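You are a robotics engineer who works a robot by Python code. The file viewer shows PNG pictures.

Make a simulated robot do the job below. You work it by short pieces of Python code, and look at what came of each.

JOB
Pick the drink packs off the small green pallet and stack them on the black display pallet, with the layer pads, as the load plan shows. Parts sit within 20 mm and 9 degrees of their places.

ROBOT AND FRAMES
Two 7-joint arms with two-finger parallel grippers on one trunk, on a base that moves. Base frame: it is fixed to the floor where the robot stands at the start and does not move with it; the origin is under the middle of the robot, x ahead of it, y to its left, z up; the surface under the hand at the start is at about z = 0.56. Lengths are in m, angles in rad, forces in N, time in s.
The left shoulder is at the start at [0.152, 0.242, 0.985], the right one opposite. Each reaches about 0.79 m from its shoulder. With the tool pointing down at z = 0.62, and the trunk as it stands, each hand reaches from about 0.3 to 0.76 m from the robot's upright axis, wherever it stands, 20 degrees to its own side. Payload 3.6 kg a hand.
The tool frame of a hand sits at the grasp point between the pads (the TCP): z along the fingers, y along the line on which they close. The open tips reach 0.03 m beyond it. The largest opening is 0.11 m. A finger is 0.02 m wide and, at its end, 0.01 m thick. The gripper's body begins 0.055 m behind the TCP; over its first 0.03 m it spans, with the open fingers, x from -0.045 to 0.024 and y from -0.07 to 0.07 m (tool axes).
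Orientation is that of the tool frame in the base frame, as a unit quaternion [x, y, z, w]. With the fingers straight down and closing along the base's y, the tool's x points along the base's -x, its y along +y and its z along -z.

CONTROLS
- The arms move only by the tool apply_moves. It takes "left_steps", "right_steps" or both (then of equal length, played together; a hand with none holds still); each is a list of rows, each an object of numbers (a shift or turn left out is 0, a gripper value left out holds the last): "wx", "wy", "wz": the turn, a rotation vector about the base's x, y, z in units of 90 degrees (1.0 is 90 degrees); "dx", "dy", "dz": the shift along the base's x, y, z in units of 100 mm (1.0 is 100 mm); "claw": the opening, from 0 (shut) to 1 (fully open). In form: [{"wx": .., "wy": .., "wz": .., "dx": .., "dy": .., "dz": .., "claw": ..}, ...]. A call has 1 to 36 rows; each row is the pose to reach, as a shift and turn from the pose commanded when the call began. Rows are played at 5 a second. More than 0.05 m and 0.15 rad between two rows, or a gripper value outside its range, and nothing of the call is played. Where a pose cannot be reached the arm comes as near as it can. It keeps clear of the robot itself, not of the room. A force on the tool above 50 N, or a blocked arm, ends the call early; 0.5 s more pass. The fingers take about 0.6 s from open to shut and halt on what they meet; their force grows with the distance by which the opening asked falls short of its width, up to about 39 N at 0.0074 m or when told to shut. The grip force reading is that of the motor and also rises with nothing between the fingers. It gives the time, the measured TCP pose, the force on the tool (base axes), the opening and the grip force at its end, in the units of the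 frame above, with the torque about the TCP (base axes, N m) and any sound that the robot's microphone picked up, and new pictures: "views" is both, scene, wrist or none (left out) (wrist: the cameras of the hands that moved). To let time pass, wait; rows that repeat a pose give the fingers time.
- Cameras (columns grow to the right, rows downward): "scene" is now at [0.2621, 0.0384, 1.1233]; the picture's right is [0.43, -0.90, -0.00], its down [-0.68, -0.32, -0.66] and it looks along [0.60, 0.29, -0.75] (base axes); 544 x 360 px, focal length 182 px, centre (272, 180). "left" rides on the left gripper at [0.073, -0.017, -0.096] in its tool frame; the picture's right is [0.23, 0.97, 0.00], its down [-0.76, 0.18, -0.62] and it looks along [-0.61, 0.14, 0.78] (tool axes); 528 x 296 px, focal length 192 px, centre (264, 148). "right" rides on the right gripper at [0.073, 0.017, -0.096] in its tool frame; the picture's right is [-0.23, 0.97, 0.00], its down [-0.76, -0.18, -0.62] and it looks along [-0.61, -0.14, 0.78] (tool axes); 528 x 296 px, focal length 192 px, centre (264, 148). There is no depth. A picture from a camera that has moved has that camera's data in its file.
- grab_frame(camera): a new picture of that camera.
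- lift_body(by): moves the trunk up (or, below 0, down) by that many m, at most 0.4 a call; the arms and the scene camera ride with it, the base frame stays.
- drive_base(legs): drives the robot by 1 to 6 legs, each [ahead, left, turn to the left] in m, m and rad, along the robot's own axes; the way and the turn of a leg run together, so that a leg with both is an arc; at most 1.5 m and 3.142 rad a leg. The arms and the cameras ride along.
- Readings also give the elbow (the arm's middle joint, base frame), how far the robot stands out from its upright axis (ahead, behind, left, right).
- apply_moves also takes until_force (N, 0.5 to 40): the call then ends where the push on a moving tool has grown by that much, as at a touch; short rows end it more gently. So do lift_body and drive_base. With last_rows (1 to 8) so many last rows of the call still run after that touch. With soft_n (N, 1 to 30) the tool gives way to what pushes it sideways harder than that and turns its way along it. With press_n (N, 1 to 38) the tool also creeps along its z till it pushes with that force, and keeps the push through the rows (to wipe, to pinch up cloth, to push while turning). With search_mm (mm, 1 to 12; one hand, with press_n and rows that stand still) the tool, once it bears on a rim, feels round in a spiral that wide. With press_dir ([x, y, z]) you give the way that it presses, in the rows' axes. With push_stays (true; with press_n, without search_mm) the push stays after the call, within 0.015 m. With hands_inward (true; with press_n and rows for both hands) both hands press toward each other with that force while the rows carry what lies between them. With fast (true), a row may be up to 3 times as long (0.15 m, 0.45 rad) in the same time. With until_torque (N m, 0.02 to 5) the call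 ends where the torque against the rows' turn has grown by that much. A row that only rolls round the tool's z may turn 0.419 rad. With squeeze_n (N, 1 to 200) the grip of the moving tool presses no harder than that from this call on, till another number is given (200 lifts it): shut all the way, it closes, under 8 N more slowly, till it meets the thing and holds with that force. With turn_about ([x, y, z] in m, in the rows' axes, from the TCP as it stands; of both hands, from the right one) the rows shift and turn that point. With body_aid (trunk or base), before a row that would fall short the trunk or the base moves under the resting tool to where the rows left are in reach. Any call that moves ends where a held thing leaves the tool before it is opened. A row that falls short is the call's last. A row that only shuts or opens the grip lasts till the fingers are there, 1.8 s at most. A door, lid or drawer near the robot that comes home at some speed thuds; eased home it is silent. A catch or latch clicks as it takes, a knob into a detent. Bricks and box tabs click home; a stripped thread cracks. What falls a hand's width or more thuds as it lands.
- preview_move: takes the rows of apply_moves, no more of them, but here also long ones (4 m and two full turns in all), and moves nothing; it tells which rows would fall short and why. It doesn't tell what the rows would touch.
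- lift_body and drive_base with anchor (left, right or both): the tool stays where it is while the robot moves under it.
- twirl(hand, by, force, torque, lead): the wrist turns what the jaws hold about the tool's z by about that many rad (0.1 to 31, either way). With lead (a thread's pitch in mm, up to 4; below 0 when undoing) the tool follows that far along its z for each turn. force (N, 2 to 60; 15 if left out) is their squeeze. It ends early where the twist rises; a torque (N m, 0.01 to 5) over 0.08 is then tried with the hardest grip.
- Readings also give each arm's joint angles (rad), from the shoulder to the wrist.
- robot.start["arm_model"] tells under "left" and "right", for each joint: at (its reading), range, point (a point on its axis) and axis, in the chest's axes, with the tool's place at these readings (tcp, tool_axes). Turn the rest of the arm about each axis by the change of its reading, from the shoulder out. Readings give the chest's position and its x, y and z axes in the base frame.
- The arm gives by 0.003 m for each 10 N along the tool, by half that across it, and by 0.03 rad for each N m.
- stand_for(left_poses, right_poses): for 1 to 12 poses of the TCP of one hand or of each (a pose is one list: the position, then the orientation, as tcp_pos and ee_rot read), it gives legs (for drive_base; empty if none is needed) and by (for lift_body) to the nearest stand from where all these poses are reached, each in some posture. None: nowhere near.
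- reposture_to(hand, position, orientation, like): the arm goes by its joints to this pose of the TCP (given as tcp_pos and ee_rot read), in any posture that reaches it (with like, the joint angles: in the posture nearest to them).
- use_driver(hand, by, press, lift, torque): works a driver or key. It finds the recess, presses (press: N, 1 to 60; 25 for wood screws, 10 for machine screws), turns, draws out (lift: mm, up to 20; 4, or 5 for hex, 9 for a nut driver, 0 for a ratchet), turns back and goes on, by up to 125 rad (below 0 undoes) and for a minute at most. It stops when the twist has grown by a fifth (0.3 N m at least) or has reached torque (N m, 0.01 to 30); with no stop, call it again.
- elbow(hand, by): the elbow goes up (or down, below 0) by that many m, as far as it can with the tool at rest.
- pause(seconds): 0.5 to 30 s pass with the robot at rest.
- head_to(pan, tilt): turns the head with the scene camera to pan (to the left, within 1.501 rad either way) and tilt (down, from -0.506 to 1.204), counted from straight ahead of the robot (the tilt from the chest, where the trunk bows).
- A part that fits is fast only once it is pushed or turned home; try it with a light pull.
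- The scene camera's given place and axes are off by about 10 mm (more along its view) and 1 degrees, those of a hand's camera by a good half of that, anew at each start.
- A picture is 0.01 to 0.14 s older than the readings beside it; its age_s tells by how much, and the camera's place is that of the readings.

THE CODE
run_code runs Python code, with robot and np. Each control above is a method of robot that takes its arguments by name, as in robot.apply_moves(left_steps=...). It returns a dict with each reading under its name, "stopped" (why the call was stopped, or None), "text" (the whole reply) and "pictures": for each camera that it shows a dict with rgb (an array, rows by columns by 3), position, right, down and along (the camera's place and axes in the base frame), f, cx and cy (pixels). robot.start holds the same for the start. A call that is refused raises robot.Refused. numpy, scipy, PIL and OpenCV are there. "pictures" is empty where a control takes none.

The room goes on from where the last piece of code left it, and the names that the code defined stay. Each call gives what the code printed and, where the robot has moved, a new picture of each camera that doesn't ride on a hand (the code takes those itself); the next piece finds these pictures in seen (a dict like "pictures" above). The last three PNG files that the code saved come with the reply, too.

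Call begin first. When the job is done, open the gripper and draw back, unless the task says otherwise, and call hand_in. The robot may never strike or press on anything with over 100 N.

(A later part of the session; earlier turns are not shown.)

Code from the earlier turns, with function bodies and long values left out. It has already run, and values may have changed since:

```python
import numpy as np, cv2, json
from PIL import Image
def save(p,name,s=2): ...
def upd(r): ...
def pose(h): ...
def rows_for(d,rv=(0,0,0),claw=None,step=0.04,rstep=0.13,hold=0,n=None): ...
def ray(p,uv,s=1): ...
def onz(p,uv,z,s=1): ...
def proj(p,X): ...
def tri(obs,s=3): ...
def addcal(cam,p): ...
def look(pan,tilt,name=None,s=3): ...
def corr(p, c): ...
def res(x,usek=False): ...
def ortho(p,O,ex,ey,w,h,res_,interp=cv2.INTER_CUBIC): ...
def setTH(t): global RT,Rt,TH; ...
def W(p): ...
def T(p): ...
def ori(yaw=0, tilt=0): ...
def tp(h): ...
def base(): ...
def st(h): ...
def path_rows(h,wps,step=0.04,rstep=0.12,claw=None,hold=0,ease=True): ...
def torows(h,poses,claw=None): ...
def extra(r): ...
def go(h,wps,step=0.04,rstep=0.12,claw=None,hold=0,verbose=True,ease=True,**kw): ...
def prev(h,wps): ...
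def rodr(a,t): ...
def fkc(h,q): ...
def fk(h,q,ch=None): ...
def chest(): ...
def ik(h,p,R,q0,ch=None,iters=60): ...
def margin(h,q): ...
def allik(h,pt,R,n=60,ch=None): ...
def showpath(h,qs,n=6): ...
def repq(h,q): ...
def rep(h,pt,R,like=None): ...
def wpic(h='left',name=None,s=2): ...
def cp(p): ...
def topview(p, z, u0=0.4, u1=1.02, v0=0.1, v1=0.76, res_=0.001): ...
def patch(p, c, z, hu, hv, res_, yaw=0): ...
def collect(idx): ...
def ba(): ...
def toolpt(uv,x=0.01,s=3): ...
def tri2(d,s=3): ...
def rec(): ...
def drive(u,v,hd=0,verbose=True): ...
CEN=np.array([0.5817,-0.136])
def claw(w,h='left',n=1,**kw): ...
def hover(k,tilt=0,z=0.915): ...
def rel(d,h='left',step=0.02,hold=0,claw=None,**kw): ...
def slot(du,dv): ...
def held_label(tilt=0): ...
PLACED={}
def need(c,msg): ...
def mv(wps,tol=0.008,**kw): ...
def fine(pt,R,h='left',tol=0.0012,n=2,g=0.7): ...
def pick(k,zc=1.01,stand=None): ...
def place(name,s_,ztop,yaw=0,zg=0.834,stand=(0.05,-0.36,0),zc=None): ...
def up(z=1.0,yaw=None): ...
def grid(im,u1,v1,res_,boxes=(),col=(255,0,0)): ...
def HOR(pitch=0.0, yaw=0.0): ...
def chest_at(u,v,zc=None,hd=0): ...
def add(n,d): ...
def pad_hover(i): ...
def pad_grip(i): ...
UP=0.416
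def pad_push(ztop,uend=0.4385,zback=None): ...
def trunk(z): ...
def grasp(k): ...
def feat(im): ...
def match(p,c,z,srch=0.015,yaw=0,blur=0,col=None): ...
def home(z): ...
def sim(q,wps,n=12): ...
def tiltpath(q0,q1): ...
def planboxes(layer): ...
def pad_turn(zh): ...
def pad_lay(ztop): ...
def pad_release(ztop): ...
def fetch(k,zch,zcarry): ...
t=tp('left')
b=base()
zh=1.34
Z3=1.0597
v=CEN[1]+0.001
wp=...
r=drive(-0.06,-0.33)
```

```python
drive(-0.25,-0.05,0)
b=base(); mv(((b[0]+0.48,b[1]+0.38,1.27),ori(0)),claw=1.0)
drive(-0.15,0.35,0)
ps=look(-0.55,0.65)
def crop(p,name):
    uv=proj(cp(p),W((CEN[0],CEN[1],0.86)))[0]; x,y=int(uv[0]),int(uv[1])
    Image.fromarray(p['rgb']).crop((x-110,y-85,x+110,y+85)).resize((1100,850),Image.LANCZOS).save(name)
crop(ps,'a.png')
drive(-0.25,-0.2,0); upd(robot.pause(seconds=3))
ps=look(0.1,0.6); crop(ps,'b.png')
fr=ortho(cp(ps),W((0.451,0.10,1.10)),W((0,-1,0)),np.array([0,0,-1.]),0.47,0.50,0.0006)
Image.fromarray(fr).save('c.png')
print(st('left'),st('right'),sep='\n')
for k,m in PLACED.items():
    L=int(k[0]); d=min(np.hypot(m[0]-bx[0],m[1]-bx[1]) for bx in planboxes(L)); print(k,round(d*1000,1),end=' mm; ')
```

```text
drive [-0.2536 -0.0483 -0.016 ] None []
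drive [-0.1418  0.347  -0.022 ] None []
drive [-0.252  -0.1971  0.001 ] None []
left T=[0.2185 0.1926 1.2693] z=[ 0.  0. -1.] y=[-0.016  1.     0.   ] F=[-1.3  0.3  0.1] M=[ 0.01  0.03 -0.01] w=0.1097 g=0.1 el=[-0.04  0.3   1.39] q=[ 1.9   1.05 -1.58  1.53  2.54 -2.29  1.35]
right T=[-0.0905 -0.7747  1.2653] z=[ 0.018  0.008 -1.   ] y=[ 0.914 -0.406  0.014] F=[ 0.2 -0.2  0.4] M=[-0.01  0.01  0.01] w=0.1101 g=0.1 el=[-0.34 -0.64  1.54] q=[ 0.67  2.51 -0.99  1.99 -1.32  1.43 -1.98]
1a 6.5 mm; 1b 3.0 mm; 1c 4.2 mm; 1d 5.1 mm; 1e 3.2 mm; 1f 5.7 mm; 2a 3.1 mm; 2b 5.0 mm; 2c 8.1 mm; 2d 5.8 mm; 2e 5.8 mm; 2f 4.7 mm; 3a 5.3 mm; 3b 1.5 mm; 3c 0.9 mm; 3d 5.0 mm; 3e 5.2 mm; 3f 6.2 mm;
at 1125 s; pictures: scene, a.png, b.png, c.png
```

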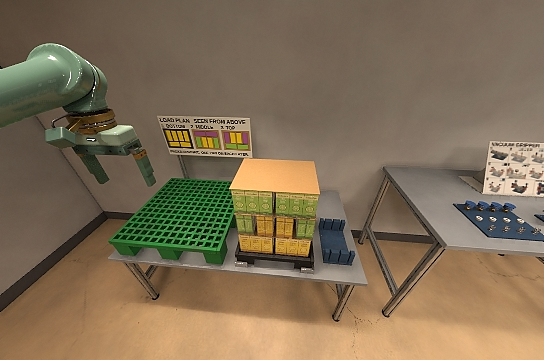

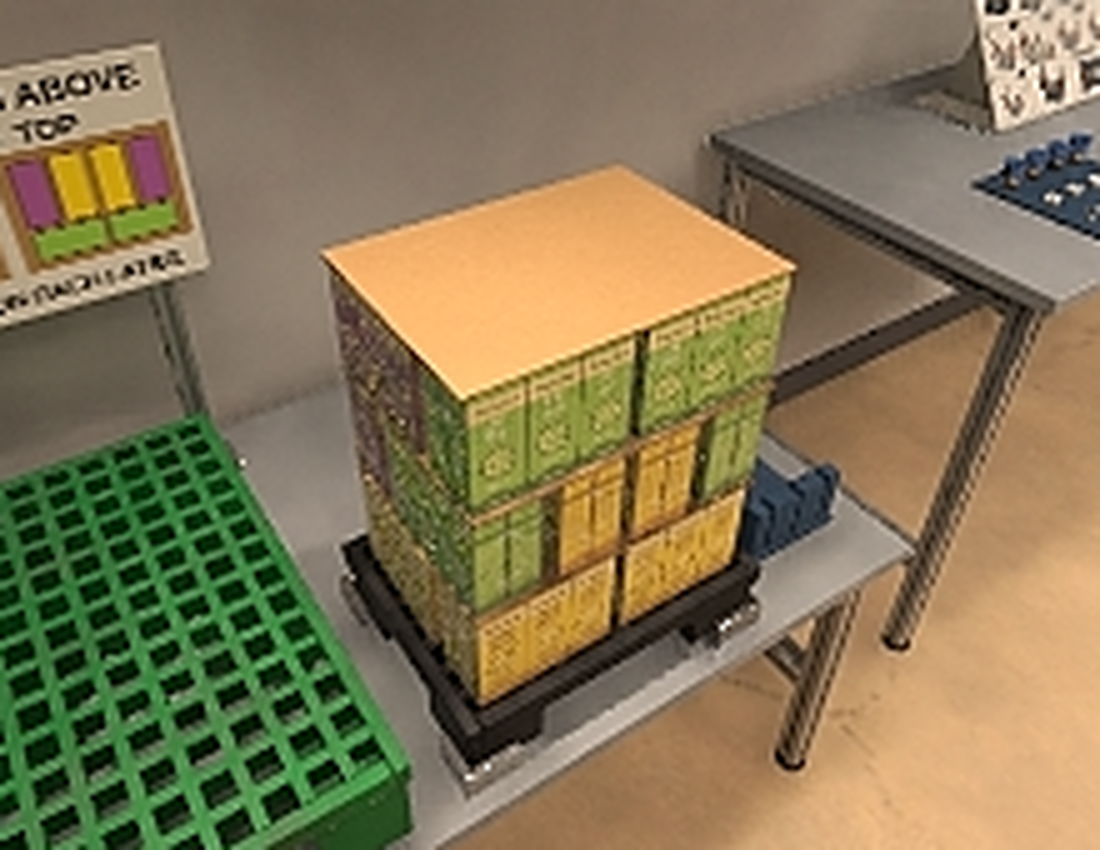

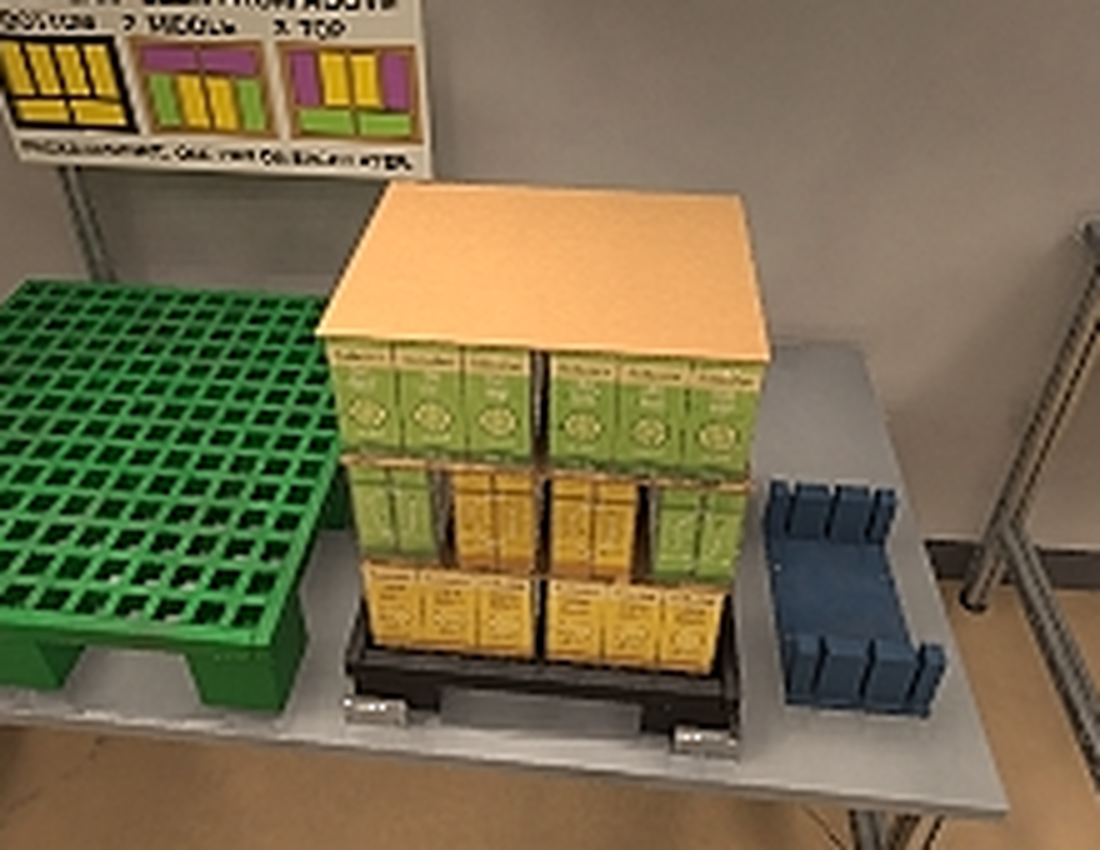

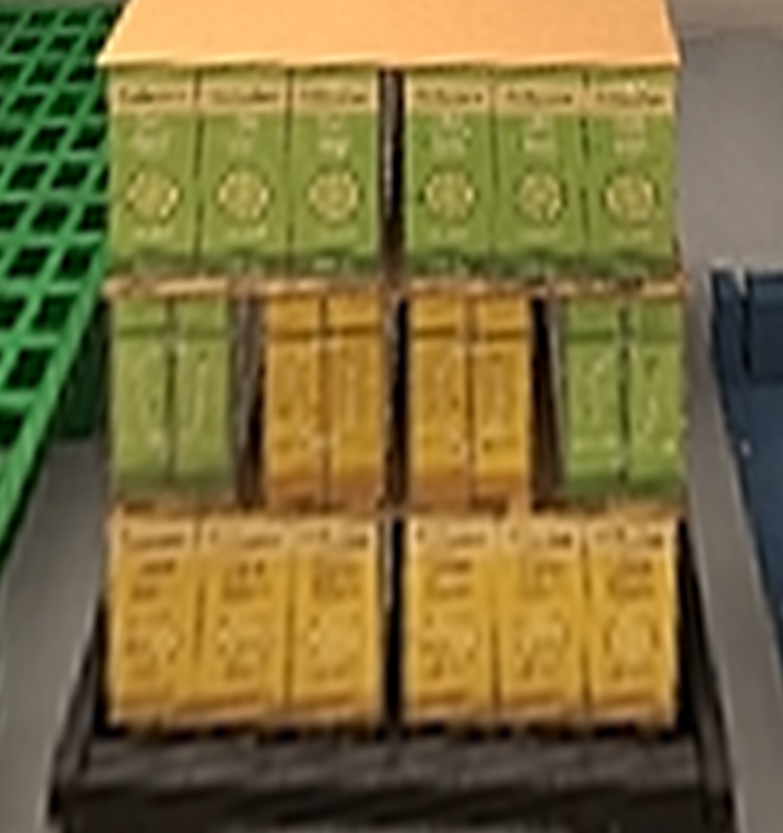

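Request:
hand_in()

```text
Handed in.
```

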